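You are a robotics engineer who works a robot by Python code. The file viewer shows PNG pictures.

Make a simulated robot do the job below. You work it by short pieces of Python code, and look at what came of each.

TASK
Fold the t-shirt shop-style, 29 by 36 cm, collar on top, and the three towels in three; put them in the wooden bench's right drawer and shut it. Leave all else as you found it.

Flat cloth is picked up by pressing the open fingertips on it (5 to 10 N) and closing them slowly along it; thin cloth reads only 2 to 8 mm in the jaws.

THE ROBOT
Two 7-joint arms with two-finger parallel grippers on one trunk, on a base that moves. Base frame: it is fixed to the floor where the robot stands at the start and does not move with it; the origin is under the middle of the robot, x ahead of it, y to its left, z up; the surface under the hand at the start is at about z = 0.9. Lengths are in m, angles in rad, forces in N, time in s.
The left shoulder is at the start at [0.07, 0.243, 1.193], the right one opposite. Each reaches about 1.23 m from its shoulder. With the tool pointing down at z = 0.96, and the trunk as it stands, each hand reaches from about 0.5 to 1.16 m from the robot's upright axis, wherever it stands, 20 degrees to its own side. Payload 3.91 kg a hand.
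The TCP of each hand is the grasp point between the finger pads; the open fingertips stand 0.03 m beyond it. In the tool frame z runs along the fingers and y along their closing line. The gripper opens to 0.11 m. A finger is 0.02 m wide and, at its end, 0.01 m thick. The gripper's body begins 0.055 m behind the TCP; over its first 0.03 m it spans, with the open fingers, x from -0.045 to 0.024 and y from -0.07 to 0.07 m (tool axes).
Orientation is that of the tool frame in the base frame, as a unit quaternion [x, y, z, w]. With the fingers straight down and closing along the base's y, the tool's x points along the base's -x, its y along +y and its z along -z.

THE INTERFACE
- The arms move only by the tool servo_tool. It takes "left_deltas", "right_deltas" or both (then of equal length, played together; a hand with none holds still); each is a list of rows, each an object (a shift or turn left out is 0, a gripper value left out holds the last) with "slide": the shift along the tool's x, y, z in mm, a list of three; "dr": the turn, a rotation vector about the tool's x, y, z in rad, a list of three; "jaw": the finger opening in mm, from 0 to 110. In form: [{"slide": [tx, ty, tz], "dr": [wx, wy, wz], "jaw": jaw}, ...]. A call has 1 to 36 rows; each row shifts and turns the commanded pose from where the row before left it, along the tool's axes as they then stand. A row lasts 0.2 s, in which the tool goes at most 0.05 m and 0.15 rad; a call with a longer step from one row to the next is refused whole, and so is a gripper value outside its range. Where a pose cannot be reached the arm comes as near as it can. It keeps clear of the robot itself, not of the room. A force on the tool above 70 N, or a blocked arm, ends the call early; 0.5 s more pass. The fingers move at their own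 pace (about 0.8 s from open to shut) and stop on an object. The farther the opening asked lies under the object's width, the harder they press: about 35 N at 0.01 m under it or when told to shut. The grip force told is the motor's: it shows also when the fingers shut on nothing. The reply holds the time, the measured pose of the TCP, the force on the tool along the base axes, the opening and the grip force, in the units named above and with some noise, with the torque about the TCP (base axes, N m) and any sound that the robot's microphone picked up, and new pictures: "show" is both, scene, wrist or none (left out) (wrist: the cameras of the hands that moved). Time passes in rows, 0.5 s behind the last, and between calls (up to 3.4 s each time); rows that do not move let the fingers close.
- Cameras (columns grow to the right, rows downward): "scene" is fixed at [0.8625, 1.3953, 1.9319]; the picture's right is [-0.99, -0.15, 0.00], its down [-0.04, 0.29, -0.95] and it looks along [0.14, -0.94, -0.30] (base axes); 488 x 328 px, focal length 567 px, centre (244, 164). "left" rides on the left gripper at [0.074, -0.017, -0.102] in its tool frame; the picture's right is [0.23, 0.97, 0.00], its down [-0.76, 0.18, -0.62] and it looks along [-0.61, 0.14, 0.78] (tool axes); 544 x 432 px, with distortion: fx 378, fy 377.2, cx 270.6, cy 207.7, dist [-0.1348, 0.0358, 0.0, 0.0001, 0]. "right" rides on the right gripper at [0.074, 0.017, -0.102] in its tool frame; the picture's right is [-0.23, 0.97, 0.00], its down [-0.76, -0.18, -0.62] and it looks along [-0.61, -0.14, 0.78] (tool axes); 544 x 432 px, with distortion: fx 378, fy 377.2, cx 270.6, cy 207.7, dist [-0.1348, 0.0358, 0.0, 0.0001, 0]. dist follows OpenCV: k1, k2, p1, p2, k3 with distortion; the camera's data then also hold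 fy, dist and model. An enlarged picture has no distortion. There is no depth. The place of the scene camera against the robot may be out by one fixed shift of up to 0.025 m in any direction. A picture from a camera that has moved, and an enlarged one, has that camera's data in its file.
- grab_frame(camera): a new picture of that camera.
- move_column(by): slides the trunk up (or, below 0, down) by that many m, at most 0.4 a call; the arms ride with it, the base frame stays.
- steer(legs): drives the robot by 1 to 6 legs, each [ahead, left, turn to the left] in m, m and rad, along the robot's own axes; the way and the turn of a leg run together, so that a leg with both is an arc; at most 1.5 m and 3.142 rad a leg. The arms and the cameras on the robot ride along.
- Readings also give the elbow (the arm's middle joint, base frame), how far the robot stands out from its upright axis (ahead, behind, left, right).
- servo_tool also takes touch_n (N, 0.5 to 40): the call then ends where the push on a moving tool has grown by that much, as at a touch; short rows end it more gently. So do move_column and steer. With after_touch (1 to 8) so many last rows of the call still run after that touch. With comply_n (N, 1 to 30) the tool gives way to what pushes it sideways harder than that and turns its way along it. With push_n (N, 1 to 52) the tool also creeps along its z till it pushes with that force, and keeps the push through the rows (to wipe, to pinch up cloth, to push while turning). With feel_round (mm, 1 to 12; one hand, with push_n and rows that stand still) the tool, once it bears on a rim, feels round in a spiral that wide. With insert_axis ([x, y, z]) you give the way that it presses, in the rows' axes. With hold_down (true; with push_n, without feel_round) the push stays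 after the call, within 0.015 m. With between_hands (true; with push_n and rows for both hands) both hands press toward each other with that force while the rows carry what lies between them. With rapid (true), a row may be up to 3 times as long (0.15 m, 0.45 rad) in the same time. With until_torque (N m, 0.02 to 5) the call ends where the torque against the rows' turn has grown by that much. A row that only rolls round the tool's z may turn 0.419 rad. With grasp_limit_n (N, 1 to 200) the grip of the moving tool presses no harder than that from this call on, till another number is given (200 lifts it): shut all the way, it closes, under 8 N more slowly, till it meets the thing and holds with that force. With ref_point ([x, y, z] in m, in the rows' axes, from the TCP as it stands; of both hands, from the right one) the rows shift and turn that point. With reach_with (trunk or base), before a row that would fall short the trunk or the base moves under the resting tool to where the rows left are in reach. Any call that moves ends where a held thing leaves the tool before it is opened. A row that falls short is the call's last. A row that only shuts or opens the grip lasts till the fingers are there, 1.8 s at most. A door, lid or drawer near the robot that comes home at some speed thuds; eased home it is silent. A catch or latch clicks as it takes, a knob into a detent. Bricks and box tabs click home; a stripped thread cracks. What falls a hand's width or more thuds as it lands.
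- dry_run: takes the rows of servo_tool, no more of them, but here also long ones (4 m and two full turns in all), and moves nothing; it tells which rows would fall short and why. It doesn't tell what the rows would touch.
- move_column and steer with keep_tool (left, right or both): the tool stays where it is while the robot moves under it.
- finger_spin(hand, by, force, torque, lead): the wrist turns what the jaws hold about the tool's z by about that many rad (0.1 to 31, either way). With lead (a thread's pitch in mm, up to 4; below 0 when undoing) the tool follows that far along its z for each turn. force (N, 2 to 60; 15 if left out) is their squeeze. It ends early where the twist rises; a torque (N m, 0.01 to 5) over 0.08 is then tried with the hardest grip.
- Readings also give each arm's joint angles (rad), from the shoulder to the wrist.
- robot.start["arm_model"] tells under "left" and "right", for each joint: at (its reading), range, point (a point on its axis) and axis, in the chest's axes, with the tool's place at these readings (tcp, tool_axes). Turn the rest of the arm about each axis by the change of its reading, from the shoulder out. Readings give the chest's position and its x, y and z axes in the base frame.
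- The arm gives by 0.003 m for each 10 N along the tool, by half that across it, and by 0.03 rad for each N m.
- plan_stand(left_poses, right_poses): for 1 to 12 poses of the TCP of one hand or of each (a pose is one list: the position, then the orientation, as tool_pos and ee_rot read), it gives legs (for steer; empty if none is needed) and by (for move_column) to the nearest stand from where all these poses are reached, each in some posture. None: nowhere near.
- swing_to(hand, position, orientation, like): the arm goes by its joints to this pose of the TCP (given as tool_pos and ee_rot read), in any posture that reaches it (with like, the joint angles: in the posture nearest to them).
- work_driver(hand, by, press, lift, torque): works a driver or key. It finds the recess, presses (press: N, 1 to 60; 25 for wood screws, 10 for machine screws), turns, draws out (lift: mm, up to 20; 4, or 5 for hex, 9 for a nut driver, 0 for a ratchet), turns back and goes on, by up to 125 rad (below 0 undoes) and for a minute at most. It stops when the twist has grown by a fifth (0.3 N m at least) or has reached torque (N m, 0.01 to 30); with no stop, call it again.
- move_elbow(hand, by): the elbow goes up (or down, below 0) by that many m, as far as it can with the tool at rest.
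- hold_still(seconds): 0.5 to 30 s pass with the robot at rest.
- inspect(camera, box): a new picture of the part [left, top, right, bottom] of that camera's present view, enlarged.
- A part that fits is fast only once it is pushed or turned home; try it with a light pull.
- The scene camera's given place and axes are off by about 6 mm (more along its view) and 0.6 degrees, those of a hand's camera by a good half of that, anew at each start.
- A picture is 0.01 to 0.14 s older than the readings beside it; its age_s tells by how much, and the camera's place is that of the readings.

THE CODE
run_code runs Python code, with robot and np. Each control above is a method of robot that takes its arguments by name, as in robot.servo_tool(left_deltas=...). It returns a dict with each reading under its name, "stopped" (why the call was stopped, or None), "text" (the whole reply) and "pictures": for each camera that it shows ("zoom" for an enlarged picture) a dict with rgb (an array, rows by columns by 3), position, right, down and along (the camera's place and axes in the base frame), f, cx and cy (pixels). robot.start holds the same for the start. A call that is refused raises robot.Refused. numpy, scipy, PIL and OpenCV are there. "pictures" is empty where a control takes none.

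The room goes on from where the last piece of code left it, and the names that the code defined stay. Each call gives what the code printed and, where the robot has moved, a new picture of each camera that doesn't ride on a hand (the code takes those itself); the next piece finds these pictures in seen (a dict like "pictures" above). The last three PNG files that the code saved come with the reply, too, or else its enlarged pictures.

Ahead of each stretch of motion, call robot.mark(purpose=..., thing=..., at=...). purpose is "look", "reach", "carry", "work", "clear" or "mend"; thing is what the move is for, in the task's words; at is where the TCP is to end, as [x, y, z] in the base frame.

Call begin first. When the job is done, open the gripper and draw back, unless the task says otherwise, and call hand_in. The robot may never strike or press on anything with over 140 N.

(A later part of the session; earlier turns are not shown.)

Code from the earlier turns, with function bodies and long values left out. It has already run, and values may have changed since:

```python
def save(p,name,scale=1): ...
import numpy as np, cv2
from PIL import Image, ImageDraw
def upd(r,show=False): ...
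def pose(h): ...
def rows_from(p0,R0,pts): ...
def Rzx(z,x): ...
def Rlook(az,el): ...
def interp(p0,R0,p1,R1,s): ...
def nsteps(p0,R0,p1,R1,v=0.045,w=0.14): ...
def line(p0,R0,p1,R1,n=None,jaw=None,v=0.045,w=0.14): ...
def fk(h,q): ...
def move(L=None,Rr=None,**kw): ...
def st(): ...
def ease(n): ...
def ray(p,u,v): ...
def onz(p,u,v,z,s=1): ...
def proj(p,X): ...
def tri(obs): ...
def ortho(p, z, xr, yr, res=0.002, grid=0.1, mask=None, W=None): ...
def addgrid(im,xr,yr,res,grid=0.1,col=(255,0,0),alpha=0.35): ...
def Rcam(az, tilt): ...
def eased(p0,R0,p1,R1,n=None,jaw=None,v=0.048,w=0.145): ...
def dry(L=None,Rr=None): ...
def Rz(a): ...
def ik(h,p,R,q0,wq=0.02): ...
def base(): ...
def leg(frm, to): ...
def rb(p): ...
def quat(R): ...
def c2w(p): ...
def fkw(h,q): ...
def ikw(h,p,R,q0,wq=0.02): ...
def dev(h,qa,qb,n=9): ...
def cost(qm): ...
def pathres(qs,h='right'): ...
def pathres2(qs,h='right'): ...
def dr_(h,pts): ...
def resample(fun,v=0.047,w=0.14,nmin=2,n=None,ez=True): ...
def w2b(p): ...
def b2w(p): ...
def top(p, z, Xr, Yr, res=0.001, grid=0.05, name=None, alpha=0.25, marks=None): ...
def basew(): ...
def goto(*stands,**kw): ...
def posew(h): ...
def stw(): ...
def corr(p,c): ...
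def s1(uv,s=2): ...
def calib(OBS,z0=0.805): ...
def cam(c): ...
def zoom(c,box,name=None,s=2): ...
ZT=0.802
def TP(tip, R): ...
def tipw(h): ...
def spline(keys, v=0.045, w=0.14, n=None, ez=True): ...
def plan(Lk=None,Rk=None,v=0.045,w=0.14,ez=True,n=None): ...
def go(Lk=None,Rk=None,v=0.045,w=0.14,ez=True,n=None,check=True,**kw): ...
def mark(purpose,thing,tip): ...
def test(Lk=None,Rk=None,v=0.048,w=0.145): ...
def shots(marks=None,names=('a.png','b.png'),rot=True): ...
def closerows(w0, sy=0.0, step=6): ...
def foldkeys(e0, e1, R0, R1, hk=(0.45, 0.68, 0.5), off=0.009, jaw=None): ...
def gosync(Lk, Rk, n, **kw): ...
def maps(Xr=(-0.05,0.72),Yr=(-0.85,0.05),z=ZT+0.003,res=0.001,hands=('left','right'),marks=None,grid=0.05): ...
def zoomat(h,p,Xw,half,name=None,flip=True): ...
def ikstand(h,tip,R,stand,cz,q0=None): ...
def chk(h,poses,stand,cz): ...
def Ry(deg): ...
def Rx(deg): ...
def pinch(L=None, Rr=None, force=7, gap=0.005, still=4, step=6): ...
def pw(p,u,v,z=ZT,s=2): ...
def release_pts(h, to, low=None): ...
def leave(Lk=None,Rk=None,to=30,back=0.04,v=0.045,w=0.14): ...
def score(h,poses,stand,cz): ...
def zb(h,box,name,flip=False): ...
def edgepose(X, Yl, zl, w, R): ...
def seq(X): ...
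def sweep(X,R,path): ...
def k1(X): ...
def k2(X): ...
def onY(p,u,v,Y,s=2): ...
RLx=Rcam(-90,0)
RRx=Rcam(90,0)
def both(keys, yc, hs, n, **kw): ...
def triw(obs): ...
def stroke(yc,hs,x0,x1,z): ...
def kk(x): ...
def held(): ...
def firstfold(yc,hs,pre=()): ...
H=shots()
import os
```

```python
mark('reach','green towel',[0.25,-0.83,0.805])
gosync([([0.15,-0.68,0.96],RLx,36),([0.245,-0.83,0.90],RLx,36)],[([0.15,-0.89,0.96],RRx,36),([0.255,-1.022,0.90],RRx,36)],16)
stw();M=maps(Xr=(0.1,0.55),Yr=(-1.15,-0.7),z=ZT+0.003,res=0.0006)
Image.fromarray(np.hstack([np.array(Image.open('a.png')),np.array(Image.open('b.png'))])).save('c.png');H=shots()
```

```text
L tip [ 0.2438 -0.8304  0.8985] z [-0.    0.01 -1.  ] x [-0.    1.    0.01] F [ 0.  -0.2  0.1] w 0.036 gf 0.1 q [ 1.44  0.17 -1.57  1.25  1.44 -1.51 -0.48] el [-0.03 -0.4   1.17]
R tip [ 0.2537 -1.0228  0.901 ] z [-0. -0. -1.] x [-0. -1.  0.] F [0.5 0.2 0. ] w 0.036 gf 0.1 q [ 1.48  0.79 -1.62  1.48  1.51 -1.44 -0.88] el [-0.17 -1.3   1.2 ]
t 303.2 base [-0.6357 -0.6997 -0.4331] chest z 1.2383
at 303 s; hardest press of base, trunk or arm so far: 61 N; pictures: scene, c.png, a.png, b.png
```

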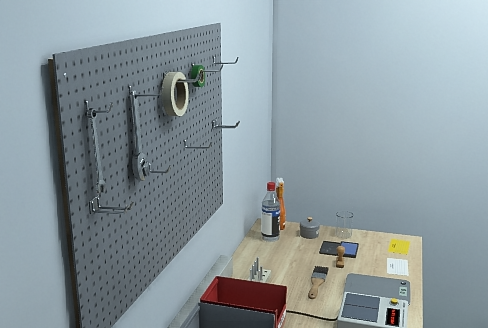

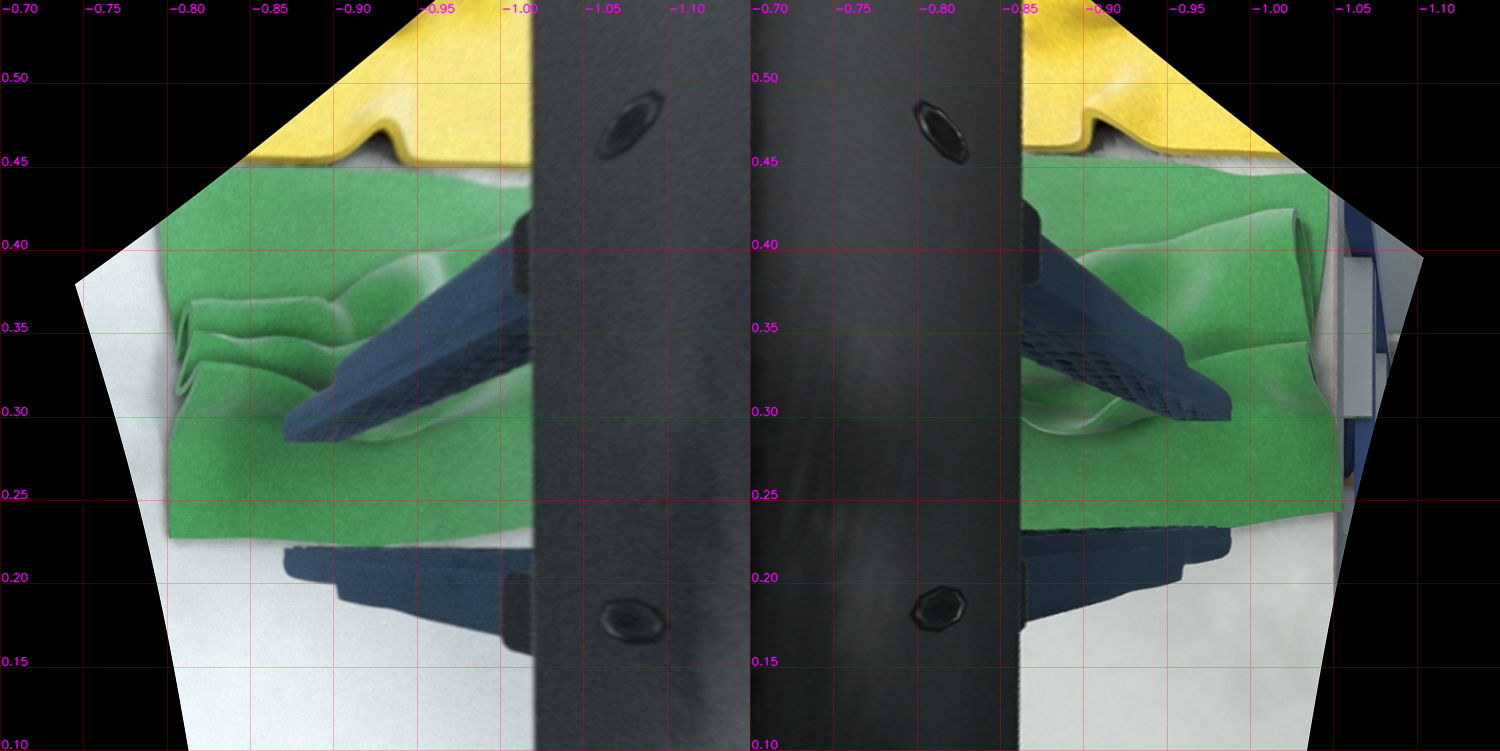

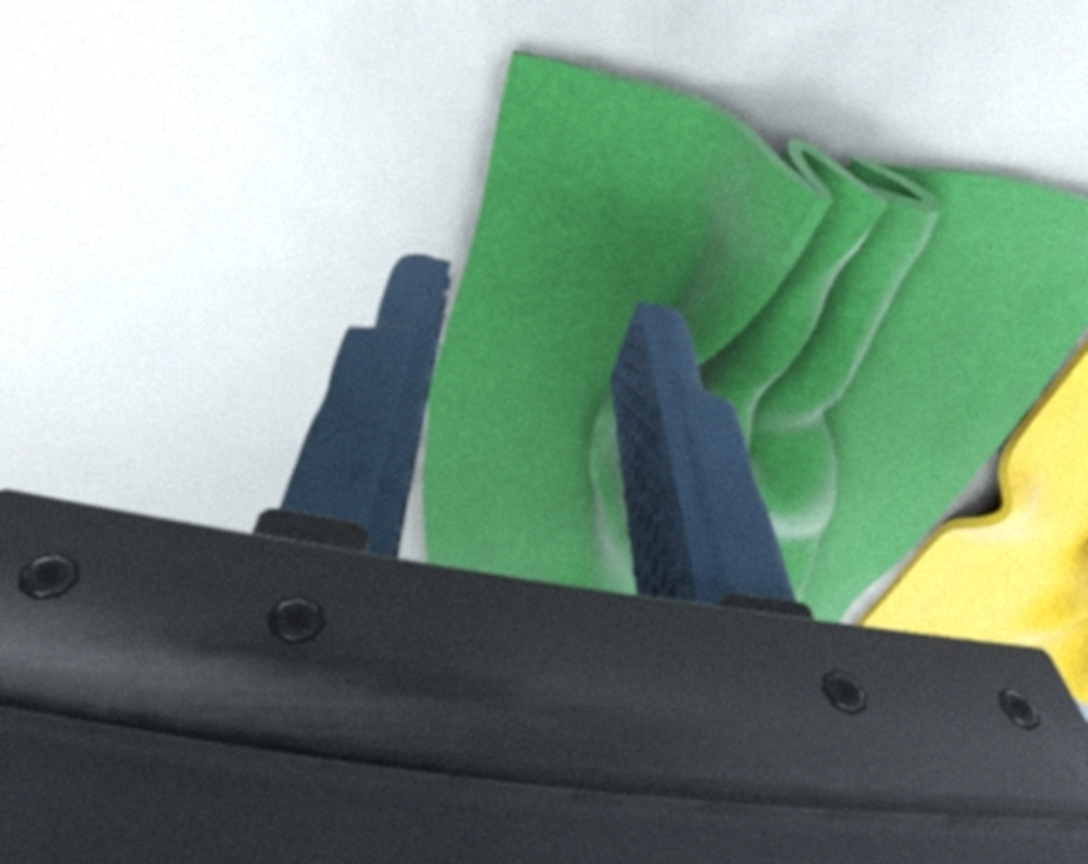

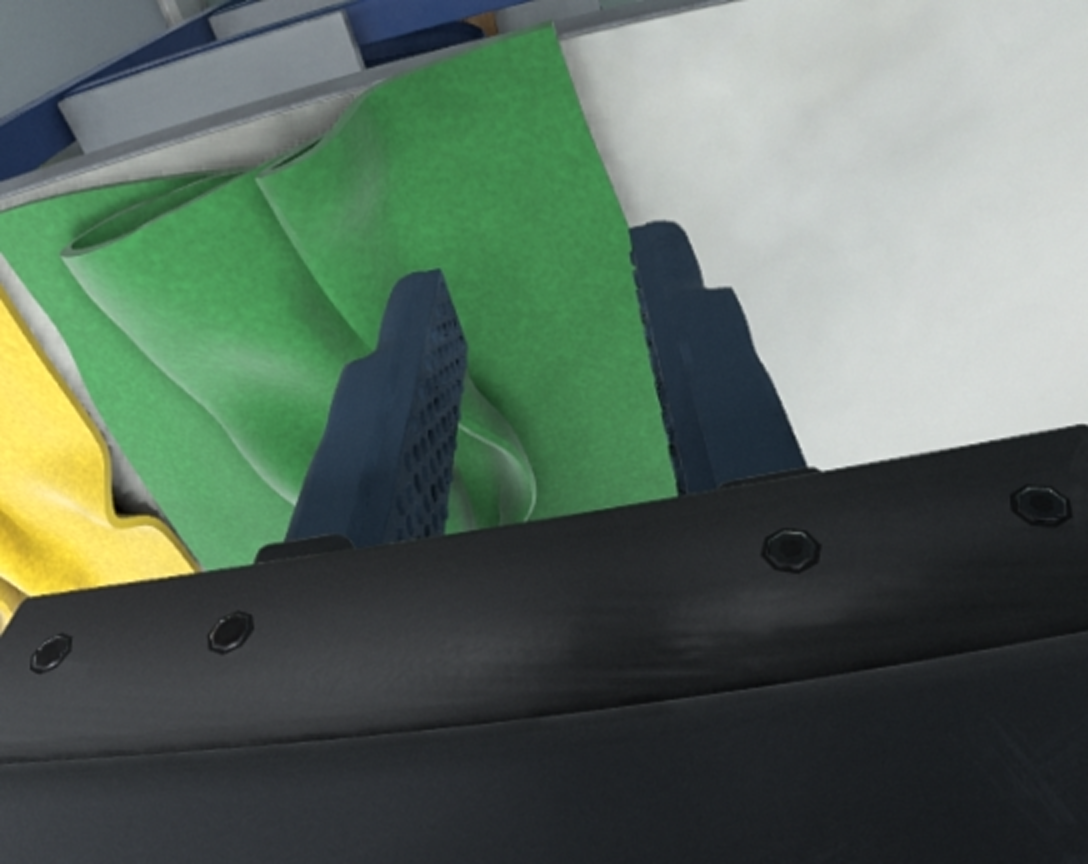

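```python
print(pw(H['left'],514,52,ZT+0.003),pw(H['left'],490,165,ZT+0.003),pw(H['right'],553,24,ZT+0.003),pw(H['right'],590,130,ZT+0.003))
pl=np.array([0.227+0.006+0.018,-0.831,ZT+0.003]);pr=np.array([0.2395+0.006+0.018,-1.022,ZT+0.003])
RRa=Rz(np.radians(7))@RRx
r=pinch((pl,RLx,36,0.6),(pr,RRa,36,-0.6),force=8)
stw();H=shots()
```

```text
[ 0.2278 -0.8018  0.805 ] [ 0.2278 -0.8356  0.805 ] [ 0.2436 -1.0549  0.805 ] [ 0.2394 -1.0225  0.805 ]
contact {'left': (array([ 0.251 , -0.8307,  0.8035]), [0.7, 0.0, 6.6]), 'right': (array([ 0.2636, -1.0214,  0.8048]), [-1.8, -1.0, 7.0])}
L tip [ 0.2609 -0.8307  0.8037] z [-0. -0. -1.] x [ 0.01  1.   -0.  ] F [-2.6  0.2 10.1] w 0.005 gf 9.8 q [ 1.34  0.13 -1.6   1.12  1.39 -1.41 -0.56] el [-0.04 -0.43  1.12]
R tip [ 0.2732 -1.0198  0.8048] z [ 0.  0. -1.] x [ 0.12 -0.99 -0.  ] F [-0.5 -0.6  8. ] w 0.005 gf 9.5 q [ 1.37  0.73 -1.64  1.35  1.46 -1.33 -1.06] el [-0.15 -1.28  1.15]
t 307.3 base [-0.6357 -0.6997 -0.4331] chest z 1.2397
at 307 s; hardest press of base, trunk or arm so far: 61 N; pictures: scene, a.png, b.png
```

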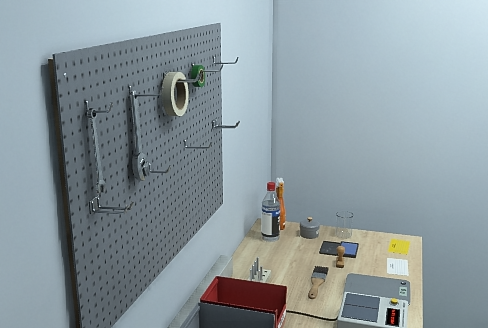

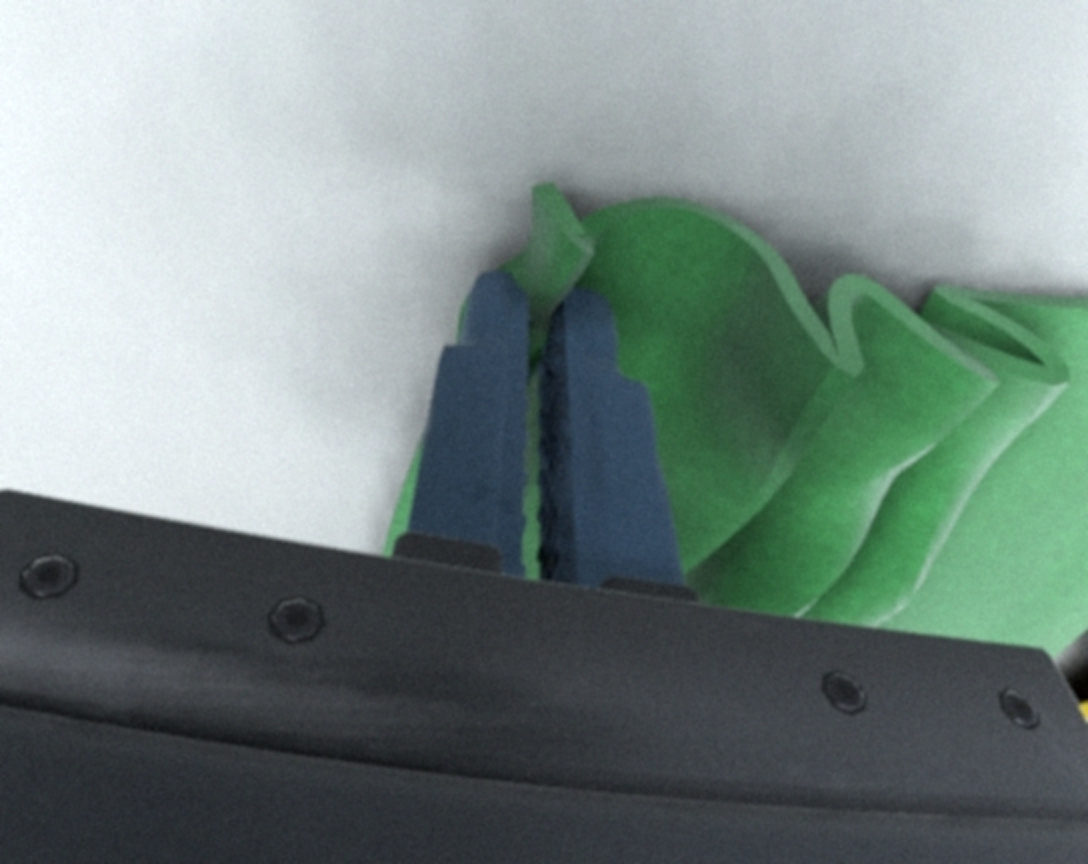

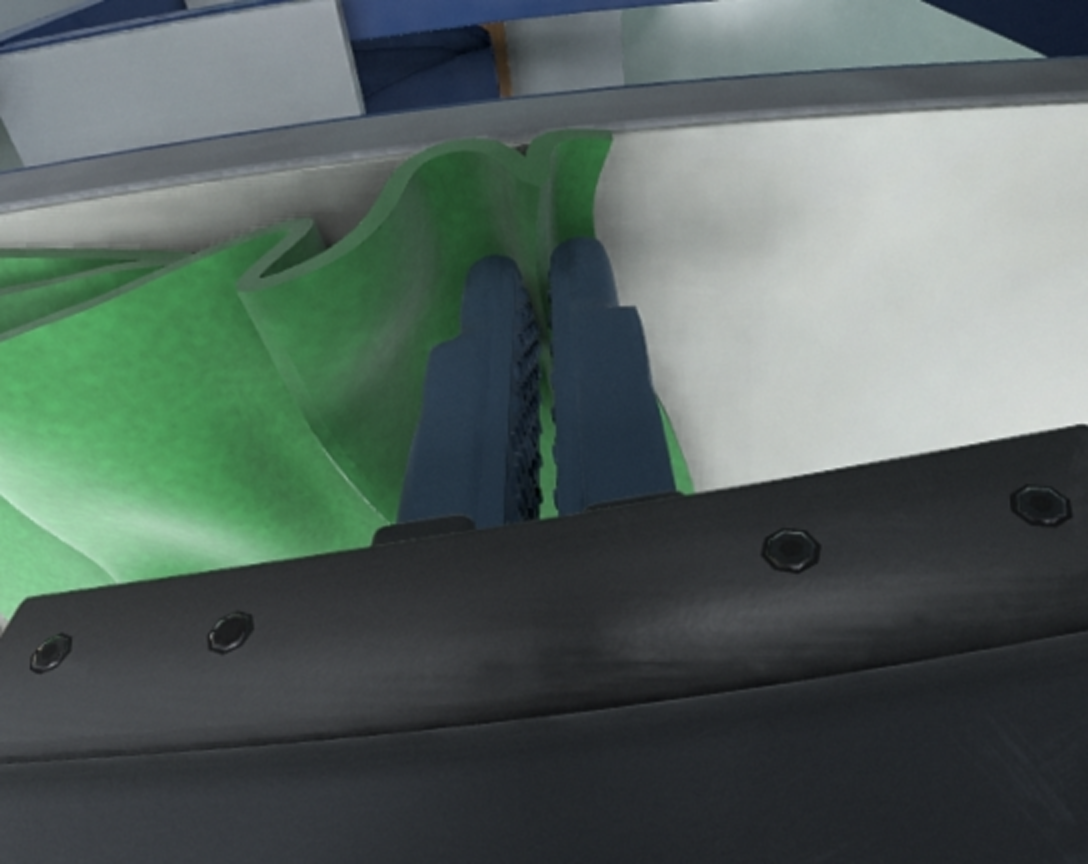

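```python
ycg=-0.785;hsg=0.095
mark('work','green towel',[0.39,ycg+hsg,1.25])
both([(0.275,0.88,0,-0.925),(0.32,1.08,-6,-0.92),(0.355,1.23,-12,-0.89),(0.39,1.25,-15,ycg)],ycg,hsg,22)
stw();H=shots()
```

```text
L tip [ 0.3886 -0.6892  1.2473] z [ 0.26  0.01 -0.97] x [-0.01  1.    0.  ] F [ 0.  -0.2  0.3] w 0.004 gf 34.5 q [ 1.77  0.25 -1.45  1.04  1.45 -1.63 -0.78] el [-0.04 -0.36  1.35]
R tip [ 0.3891 -0.8785  1.2461] z [ 0.26 -0.   -0.96] x [ 0. -1.  0.] F [ 0.5 -0.   0. ] w 0.005 gf 8.9 q [ 1.79  0.47 -1.5   1.15  1.5  -1.59 -0.9 ] el [-0.08 -1.16  1.35]
t 312.2 base [-0.6358 -0.6996 -0.3185] chest z 1.2397
at 313 s; hardest press of base, trunk or arm so far: 61 N; pictures: scene, a.png, b.png
```

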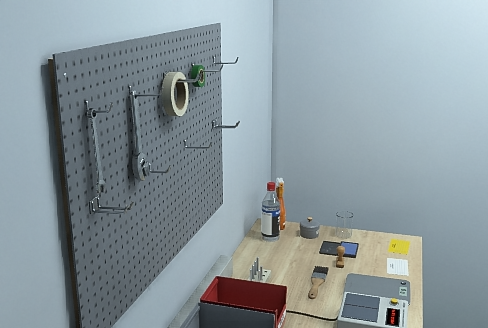

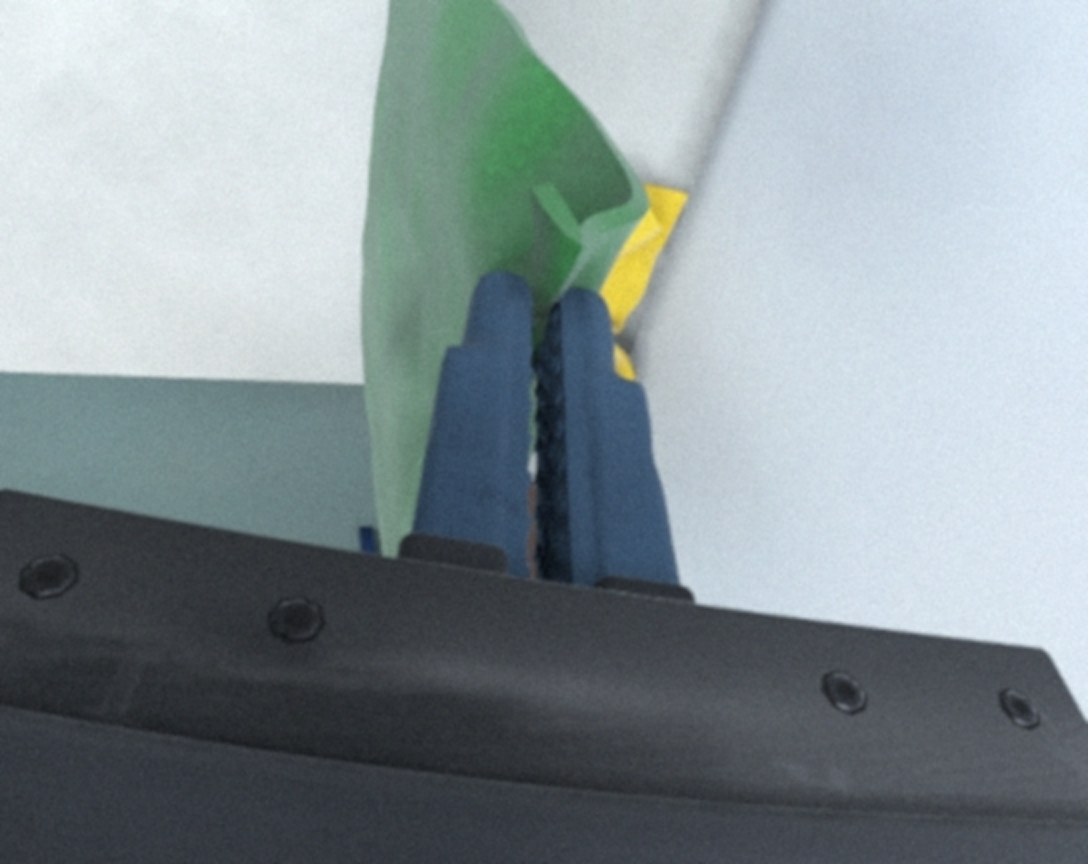

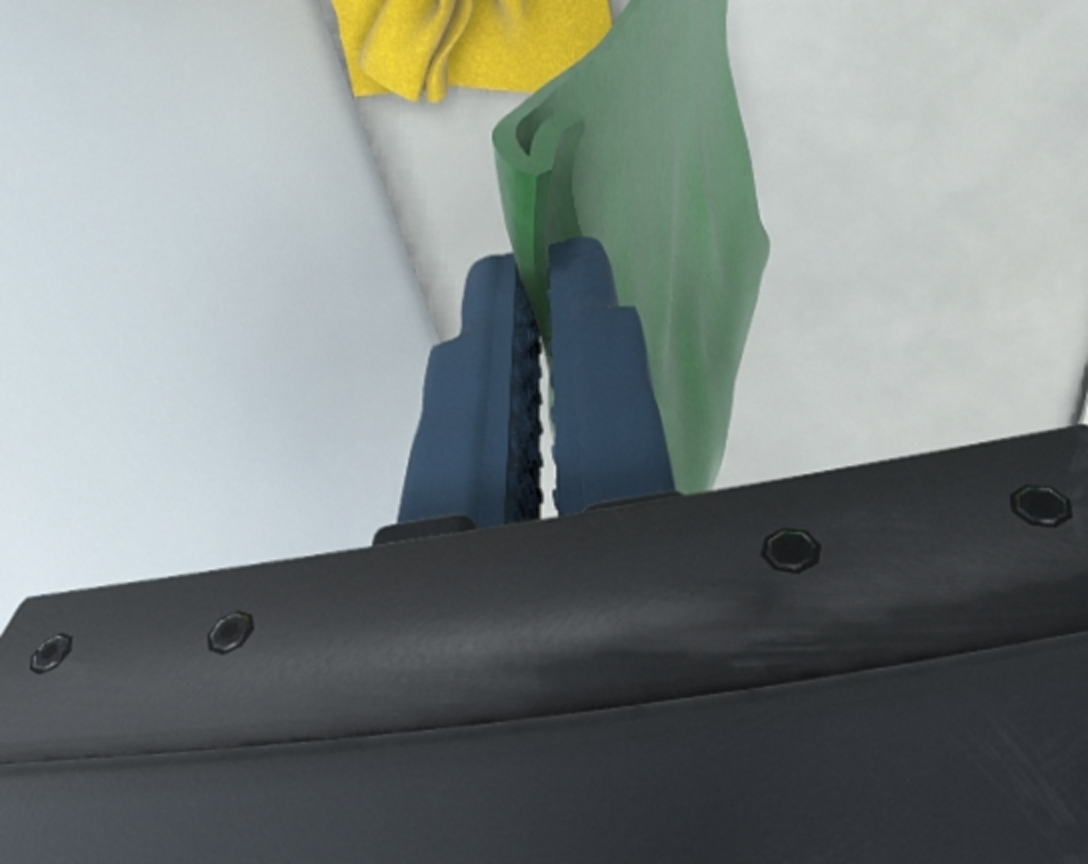

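```python
stw()
mark('work','green towel',[-0.01,ycg+hsg,0.855])
both([(0.36,1.17,-20),(0.21,1.02,-28),(0.06,0.89,-35),(-0.01,0.855,-38)],ycg,hsg,24)
stw();H=shots()
```

```text
L tip [ 0.3886 -0.6892  1.2473] z [ 0.26  0.01 -0.97] x [-0.01  1.    0.  ] F [ 0.  -0.2  0.3] w 0.004 gf 34.5 q [ 1.77  0.25 -1.45  1.04  1.45 -1.63 -0.78] el [-0.04 -0.36  1.35]
R tip [ 0.3891 -0.8785  1.2461] z [ 0.26 -0.   -0.96] x [ 0. -1.  0.] F [ 0.5 -0.   0. ] w 0.005 gf 8.9 q [ 1.79  0.47 -1.5   1.15  1.5  -1.59 -0.9 ] el [-0.08 -1.16  1.35]
t 312.2 base [-0.6358 -0.6996 -0.3185] chest z 1.2397
L tip [-0.0093 -0.6899  0.8535] z [ 0.62 -0.   -0.79] x [0. 1. 0.] F [ 0.5 -0.6 -0.2] w 0.004 gf 34.9 q [ 1.33  0.57 -1.81  2.25  0.52 -1.55  0.22] el [-0.11 -0.2   1.12]
R tip [-0.0108 -0.8811  0.8561] z [ 0.61 -0.   -0.79] x [-0. -1.  0.] F [0.7 0.4 0.3] w 0.005 gf 9.3 q [ 1.31  0.94 -1.79  2.36  0.47 -1.37  0.04] el [-0.24 -1.36  1.14]
t 318.4 base [-0.6357 -0.6997 -0.4331] chest z 1.2399
at 318 s; hardest press of base, trunk or arm so far: 61 N; pictures: scene, a.png, b.png
```

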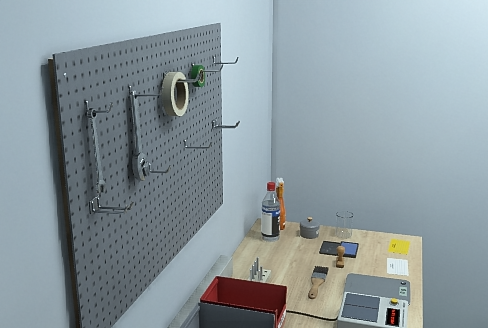

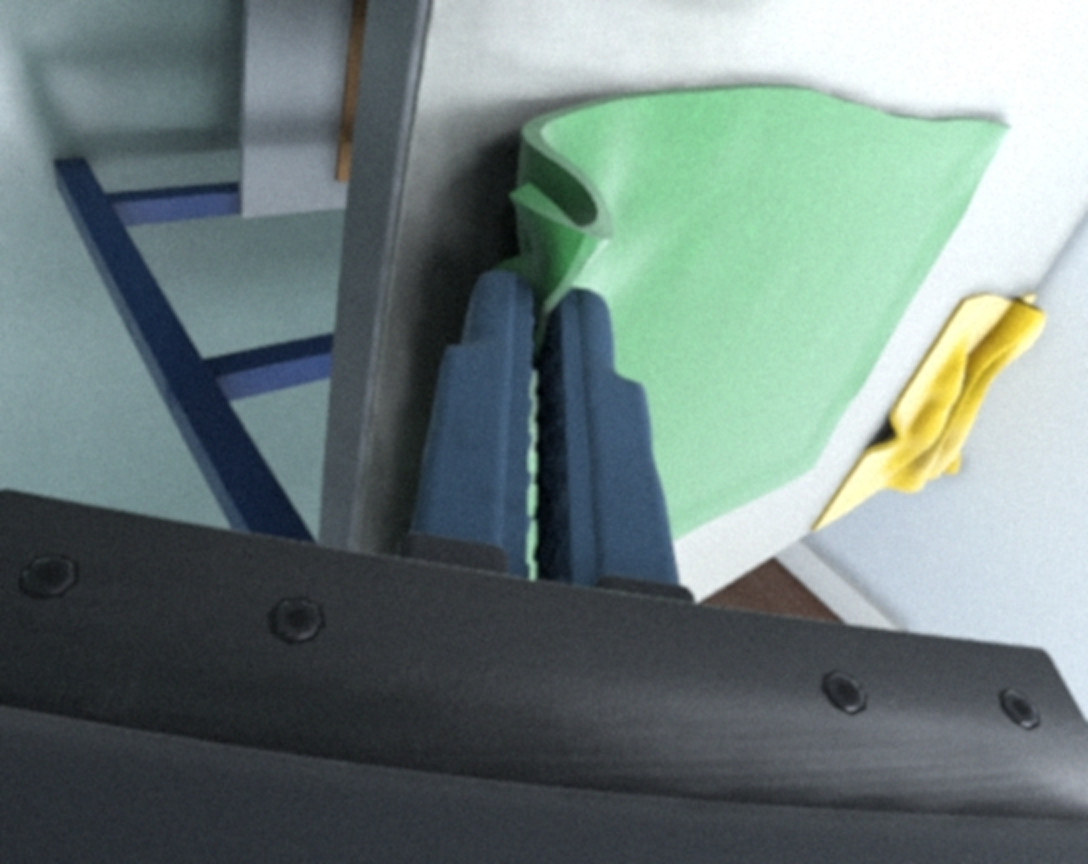

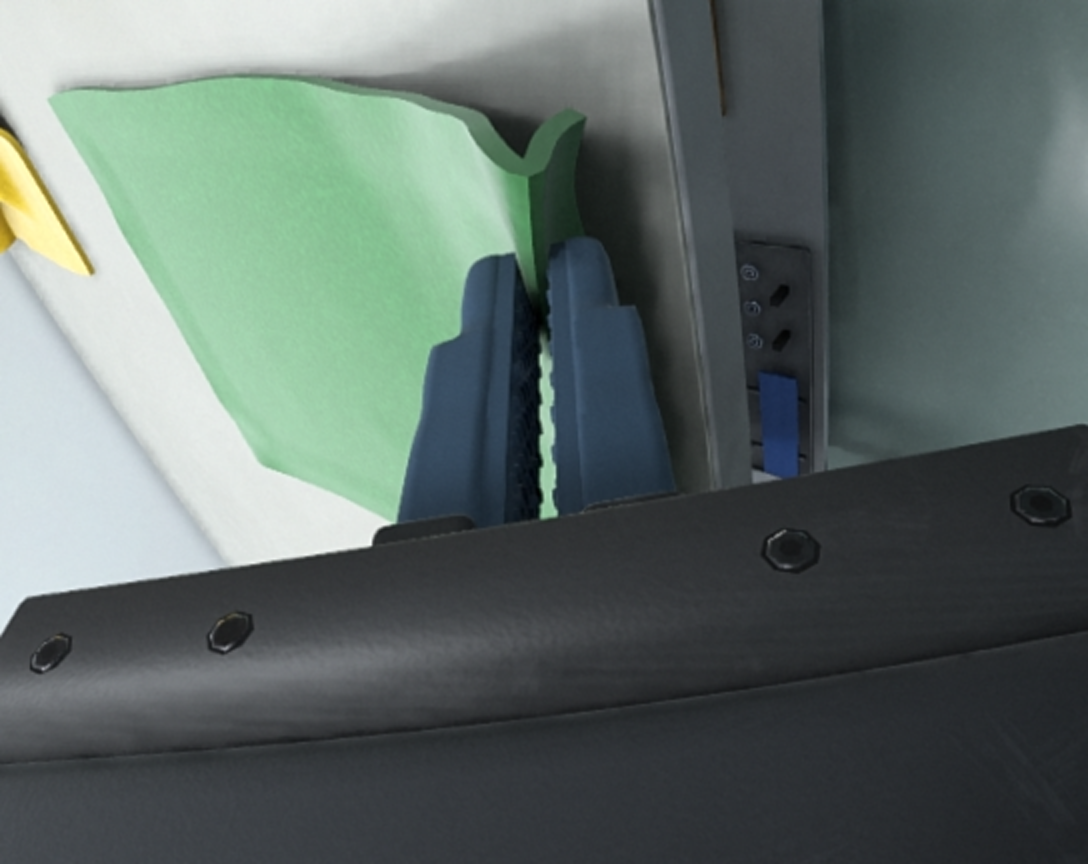

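```python
print(triw([(H['left'],1008,127,2),(H['right'],260,463,2)]),triw([(H['left'],813,467,2),(H['right'],50,99,2)]))
print(pw(H['left'],1008,127,ZT+0.003),pw(H['left'],813,467,ZT+0.003),pw(H['right'],50,99,ZT+0.003),pw(H['right'],260,463,ZT+0.003))
M=maps(Xr=(-0.05,0.75),Yr=(-1.1,-0.6),z=ZT+0.003,res=0.001)
Image.fromarray(np.hstack([np.array(Image.open('a.png')),np.array(Image.open('b.png'))])).save('c.png');os.remove('a.png');os.remove('b.png')
```

```text
(array([ 0.3349, -0.667 ,  0.8104]), [0.0027, 0.0027]) (array([ 0.3482, -0.9187,  0.8062]), [0.0019, 0.0019])
[ 0.343  -0.6681  0.805 ] [ 0.3455 -0.9173  0.805 ] [ 0.3583 -0.918   0.805 ] [ 0.3608 -0.6506  0.805 ]
at 318 s; hardest press of base, trunk or arm so far: 61 N; pictures: c.png
```

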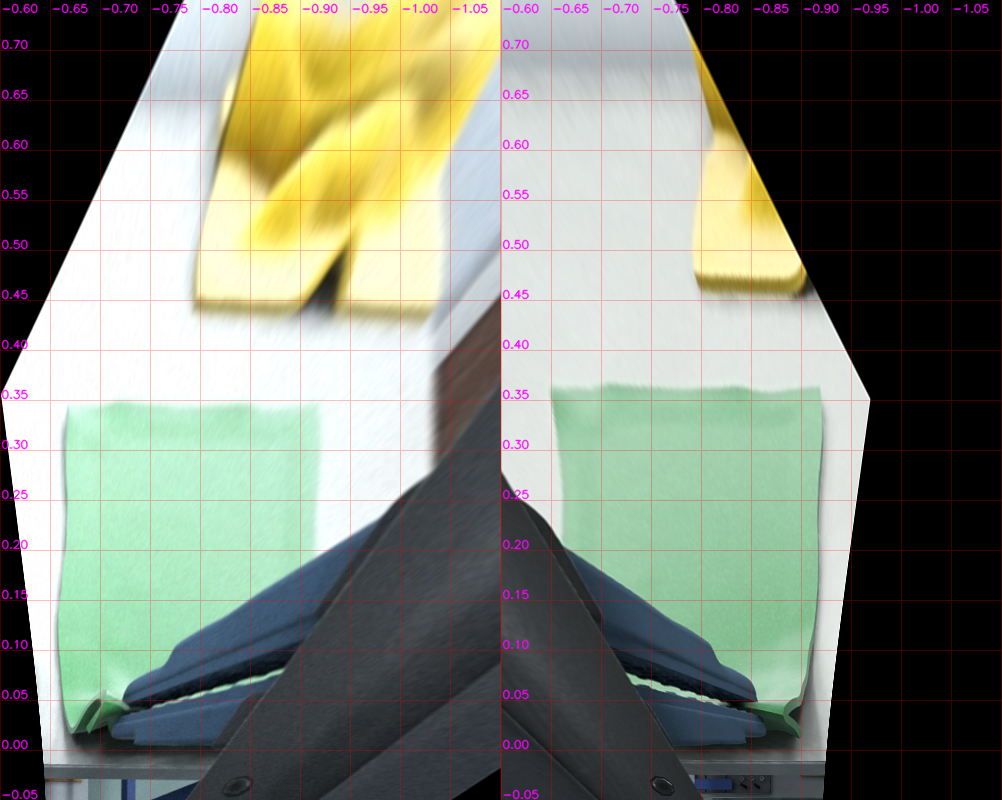

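```python
mark('work','green towel',[0.05,ycg+hsg,0.829])
firstfold(ycg,hsg)
stw();H=shots()
```

```text
L tip [ 0.0502 -0.6902  0.829 ] z [-0.64 -0.   -0.77] x [ 0.  1. -0.] F [-0.  -0.5  0.3] w 0.004 gf 35.7 q [ 1.26  0.43 -1.56  1.49  1.9  -1.76 -0.47] el [-0.08 -0.27  1.09]
R tip [ 0.0499 -0.8796  0.8289] z [-0.64  0.   -0.77] x [ 0. -1. -0.] F [0.4 0.1 0. ] w 0.005 gf 8.8 q [ 1.35  0.66 -1.69  1.58  1.93 -1.73 -0.65] el [-0.13 -1.25  1.14]
t 322.7 base [-0.6358 -0.6996 -0.3185] chest z 1.2406
at 323 s; hardest press of base, trunk or arm so far: 61 N; pictures: scene, a.png, b.png
```

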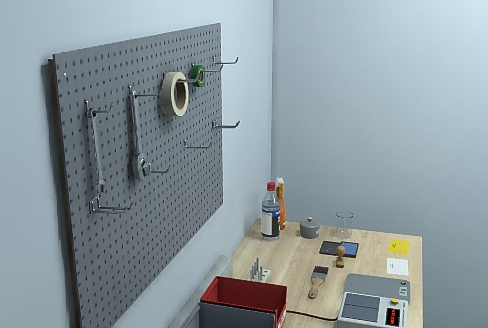

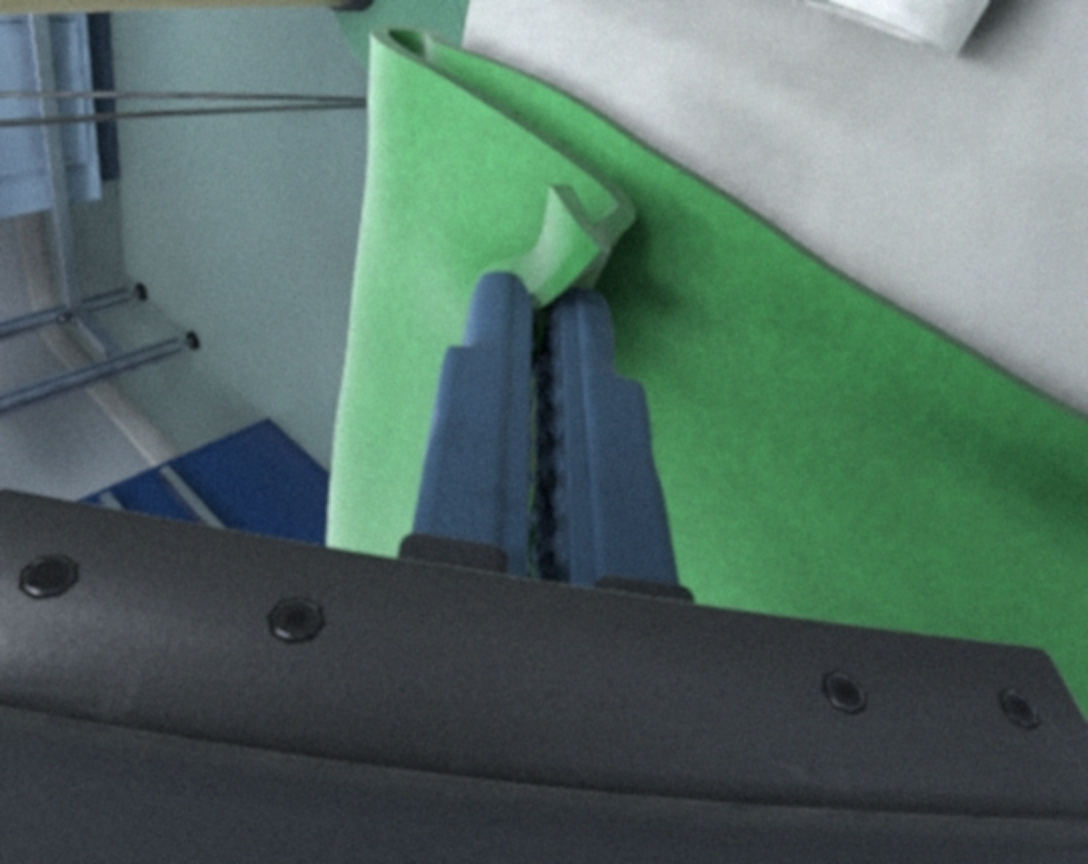

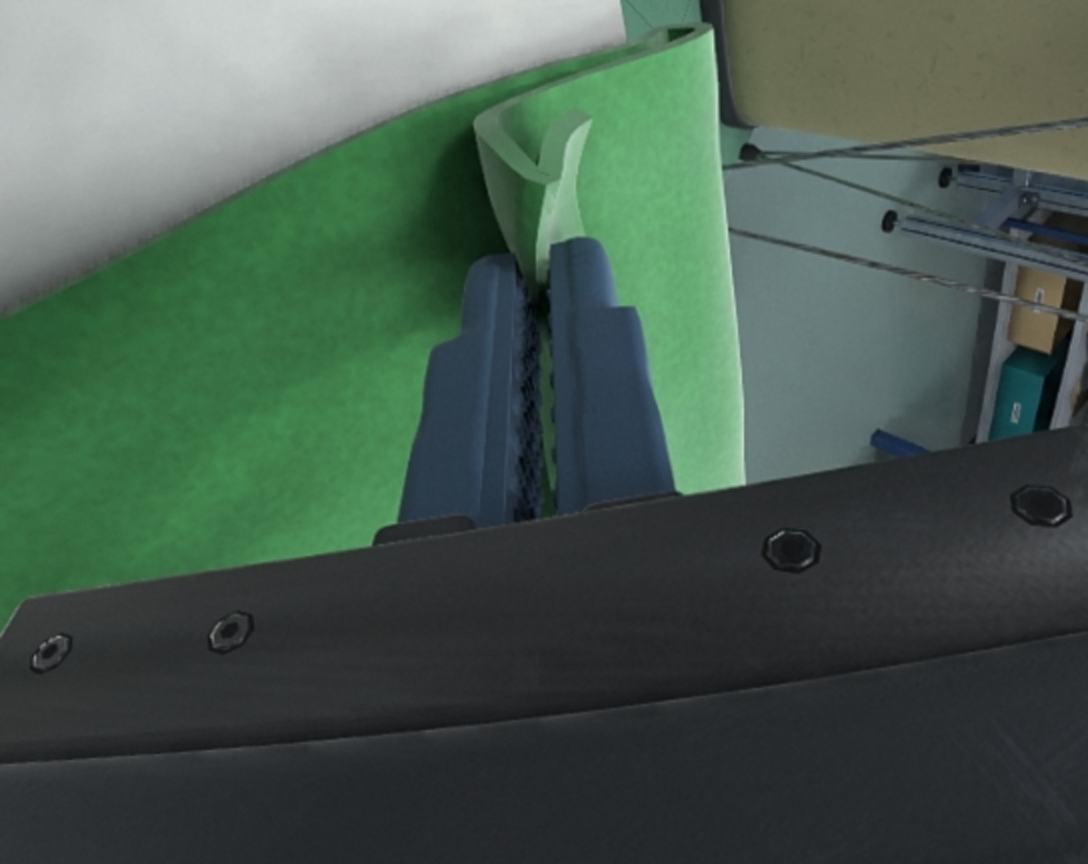

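```python
print('fold',pw(H['left'],372,35,0.812),pw(H['right'],712,28,0.812),'edge',pw(H['left'],463,45,0.801),pw(H['right'],625,40,0.801))
mark('reach','green towel',[0.215,-0.69,0.805])
leave([([0.12,-0.69,0.885],Ry(20)@RLx,36),([0.17,-0.692,0.915],RLx,36)],[([0.12,-0.88,0.885],Ry(20)@RRx,36),([0.17,-0.885,0.915],RRx,36)])
stw();M=maps(Xr=(-0.1,0.35),Yr=(-1.0,-0.58),z=ZT+0.003,res=0.0006)
Image.fromarray(np.hstack([np.array(Image.open('a.png')),np.array(Image.open('b.png'))])).save('c.png');H=shots()
```

```text
fold [-0.0293 -0.6592  0.812 ] [-0.0271 -0.909   0.812 ] edge [-0.0099 -0.656   0.801 ] [-0.0084 -0.9112  0.801 ]
L tip [ 0.1704 -0.6917  0.9149] z [-0. -0. -1.] x [-0.  1. -0.] F [-0.  -0.5  0.1] w 0.0356 gf 0.2 q [ 1.44  0.47 -1.57  1.63  1.44 -1.51 -0.4 ] el [-0.07 -0.25  1.18]
R tip [ 0.1705 -0.8852  0.9149] z [-0. -0. -1.] x [ 0. -1.  0.] F [0.3 0.1 0. ] w 0.036 gf 0.0 q [ 1.51  0.73 -1.66  1.72  1.5  -1.44 -0.58] el [-0.14 -1.28  1.21]
t 325.4 base [-0.6357 -0.6997 -0.3185] chest z 1.2403
at 325 s; hardest press of base, trunk or arm so far: 61 N; pictures: scene, c.png, a.png, b.png
```

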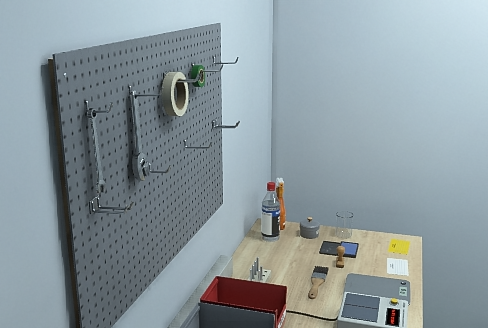

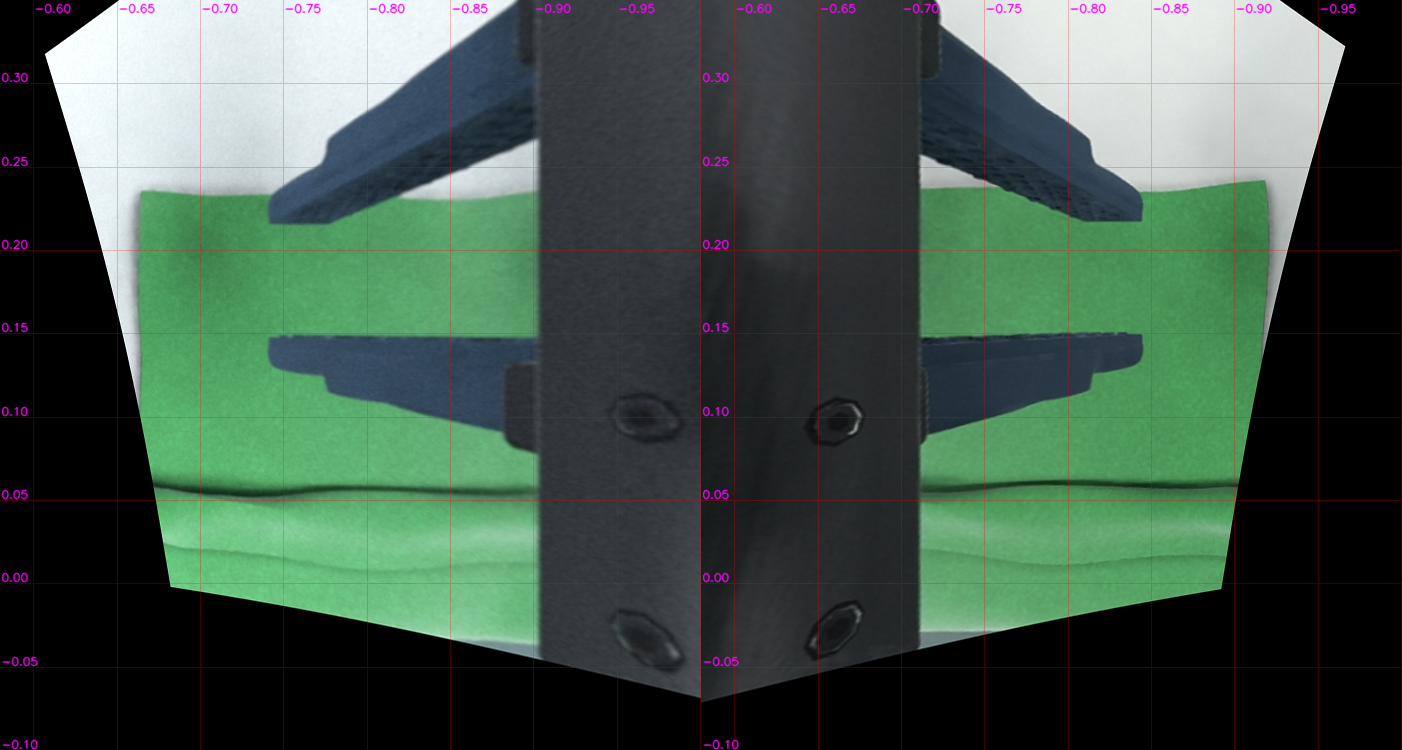

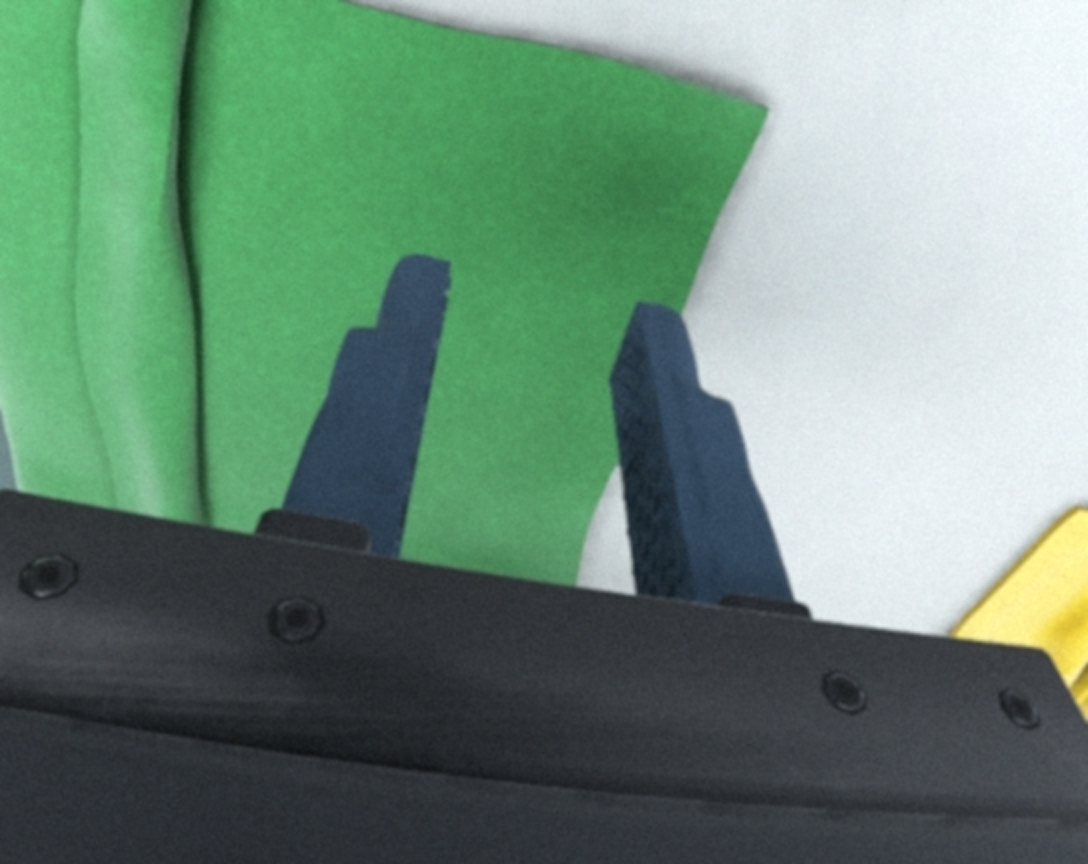

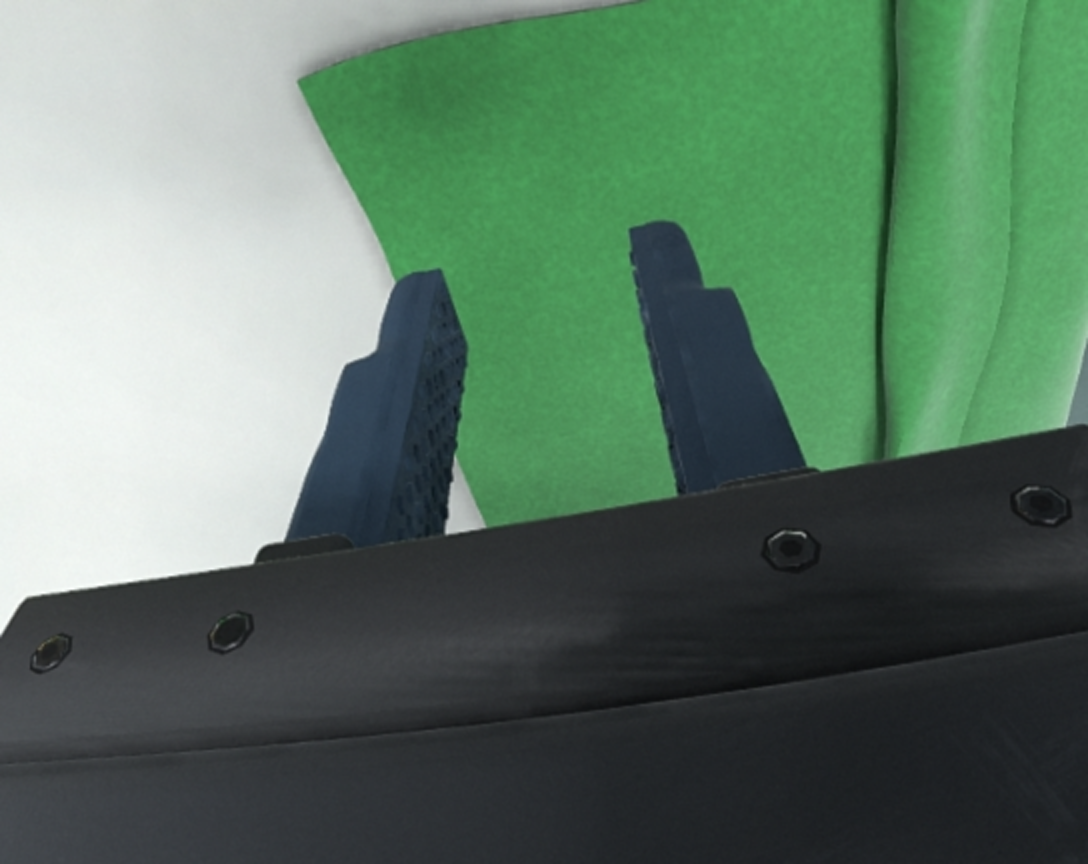

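```python
def spreadpose(N,w,Rb,sgn=1,dz=3.0):
    # holding fingertip at N, the other one w away toward sgn*X and dz mm higher
    th=-sgn*np.degrees(np.arcsin(dz/(w+10)));R=Ry(th)@Rb;d=Ry(th)@np.array([sgn,0,0.])
    return np.array(N,float)+d*(w/2+5)/1000,R
NL=np.array([0.002,-0.713,0.812]);NR=np.array([0.002,-0.863,0.812])
mark('mend','green towel',[0.05,-0.713,0.808])
kl=spreadpose(NL,13,RLx);kr=spreadpose(NR,13,RRx)
gosync([([0.05,-0.708,0.875],RLx,13),(kl[0]+[0,0,0.018],kl[1],13)],[([0.05,-0.868,0.875],RRx,13),(kr[0]+[0,0,0.018],kr[1],13)],9)
stw();H=shots(marks=[NL-[0,0,0.005],NR-[0,0,0.005],NL+[0.018,0,0],NR+[0.018,0,0]])
```

```text
L tip [ 0.0136 -0.713   0.8311] z [ 0.13 -0.   -0.99] x [-0.  1. -0.] F [ 0.2 -0.5  0.1] w 0.0126 gf 0.1 q [ 1.34  0.52 -1.68  2.    1.15 -1.44 -0.05] el [-0.09 -0.22  1.12]
R tip [ 0.0135 -0.8621  0.8315] z [ 0.13  0.   -0.99] x [ 0. -1. -0.] F [ 0.5 -0.   0.2] w 0.013 gf 0.0 q [ 1.4   0.84 -1.75  2.11  1.17 -1.33 -0.24] el [-0.19 -1.32  1.17]
t 327.6 base [-0.6356 -0.6997 -0.3185] chest z 1.2395
at 328 s; hardest press of base, trunk or arm so far: 61 N; pictures: scene, a.png, b.png
```

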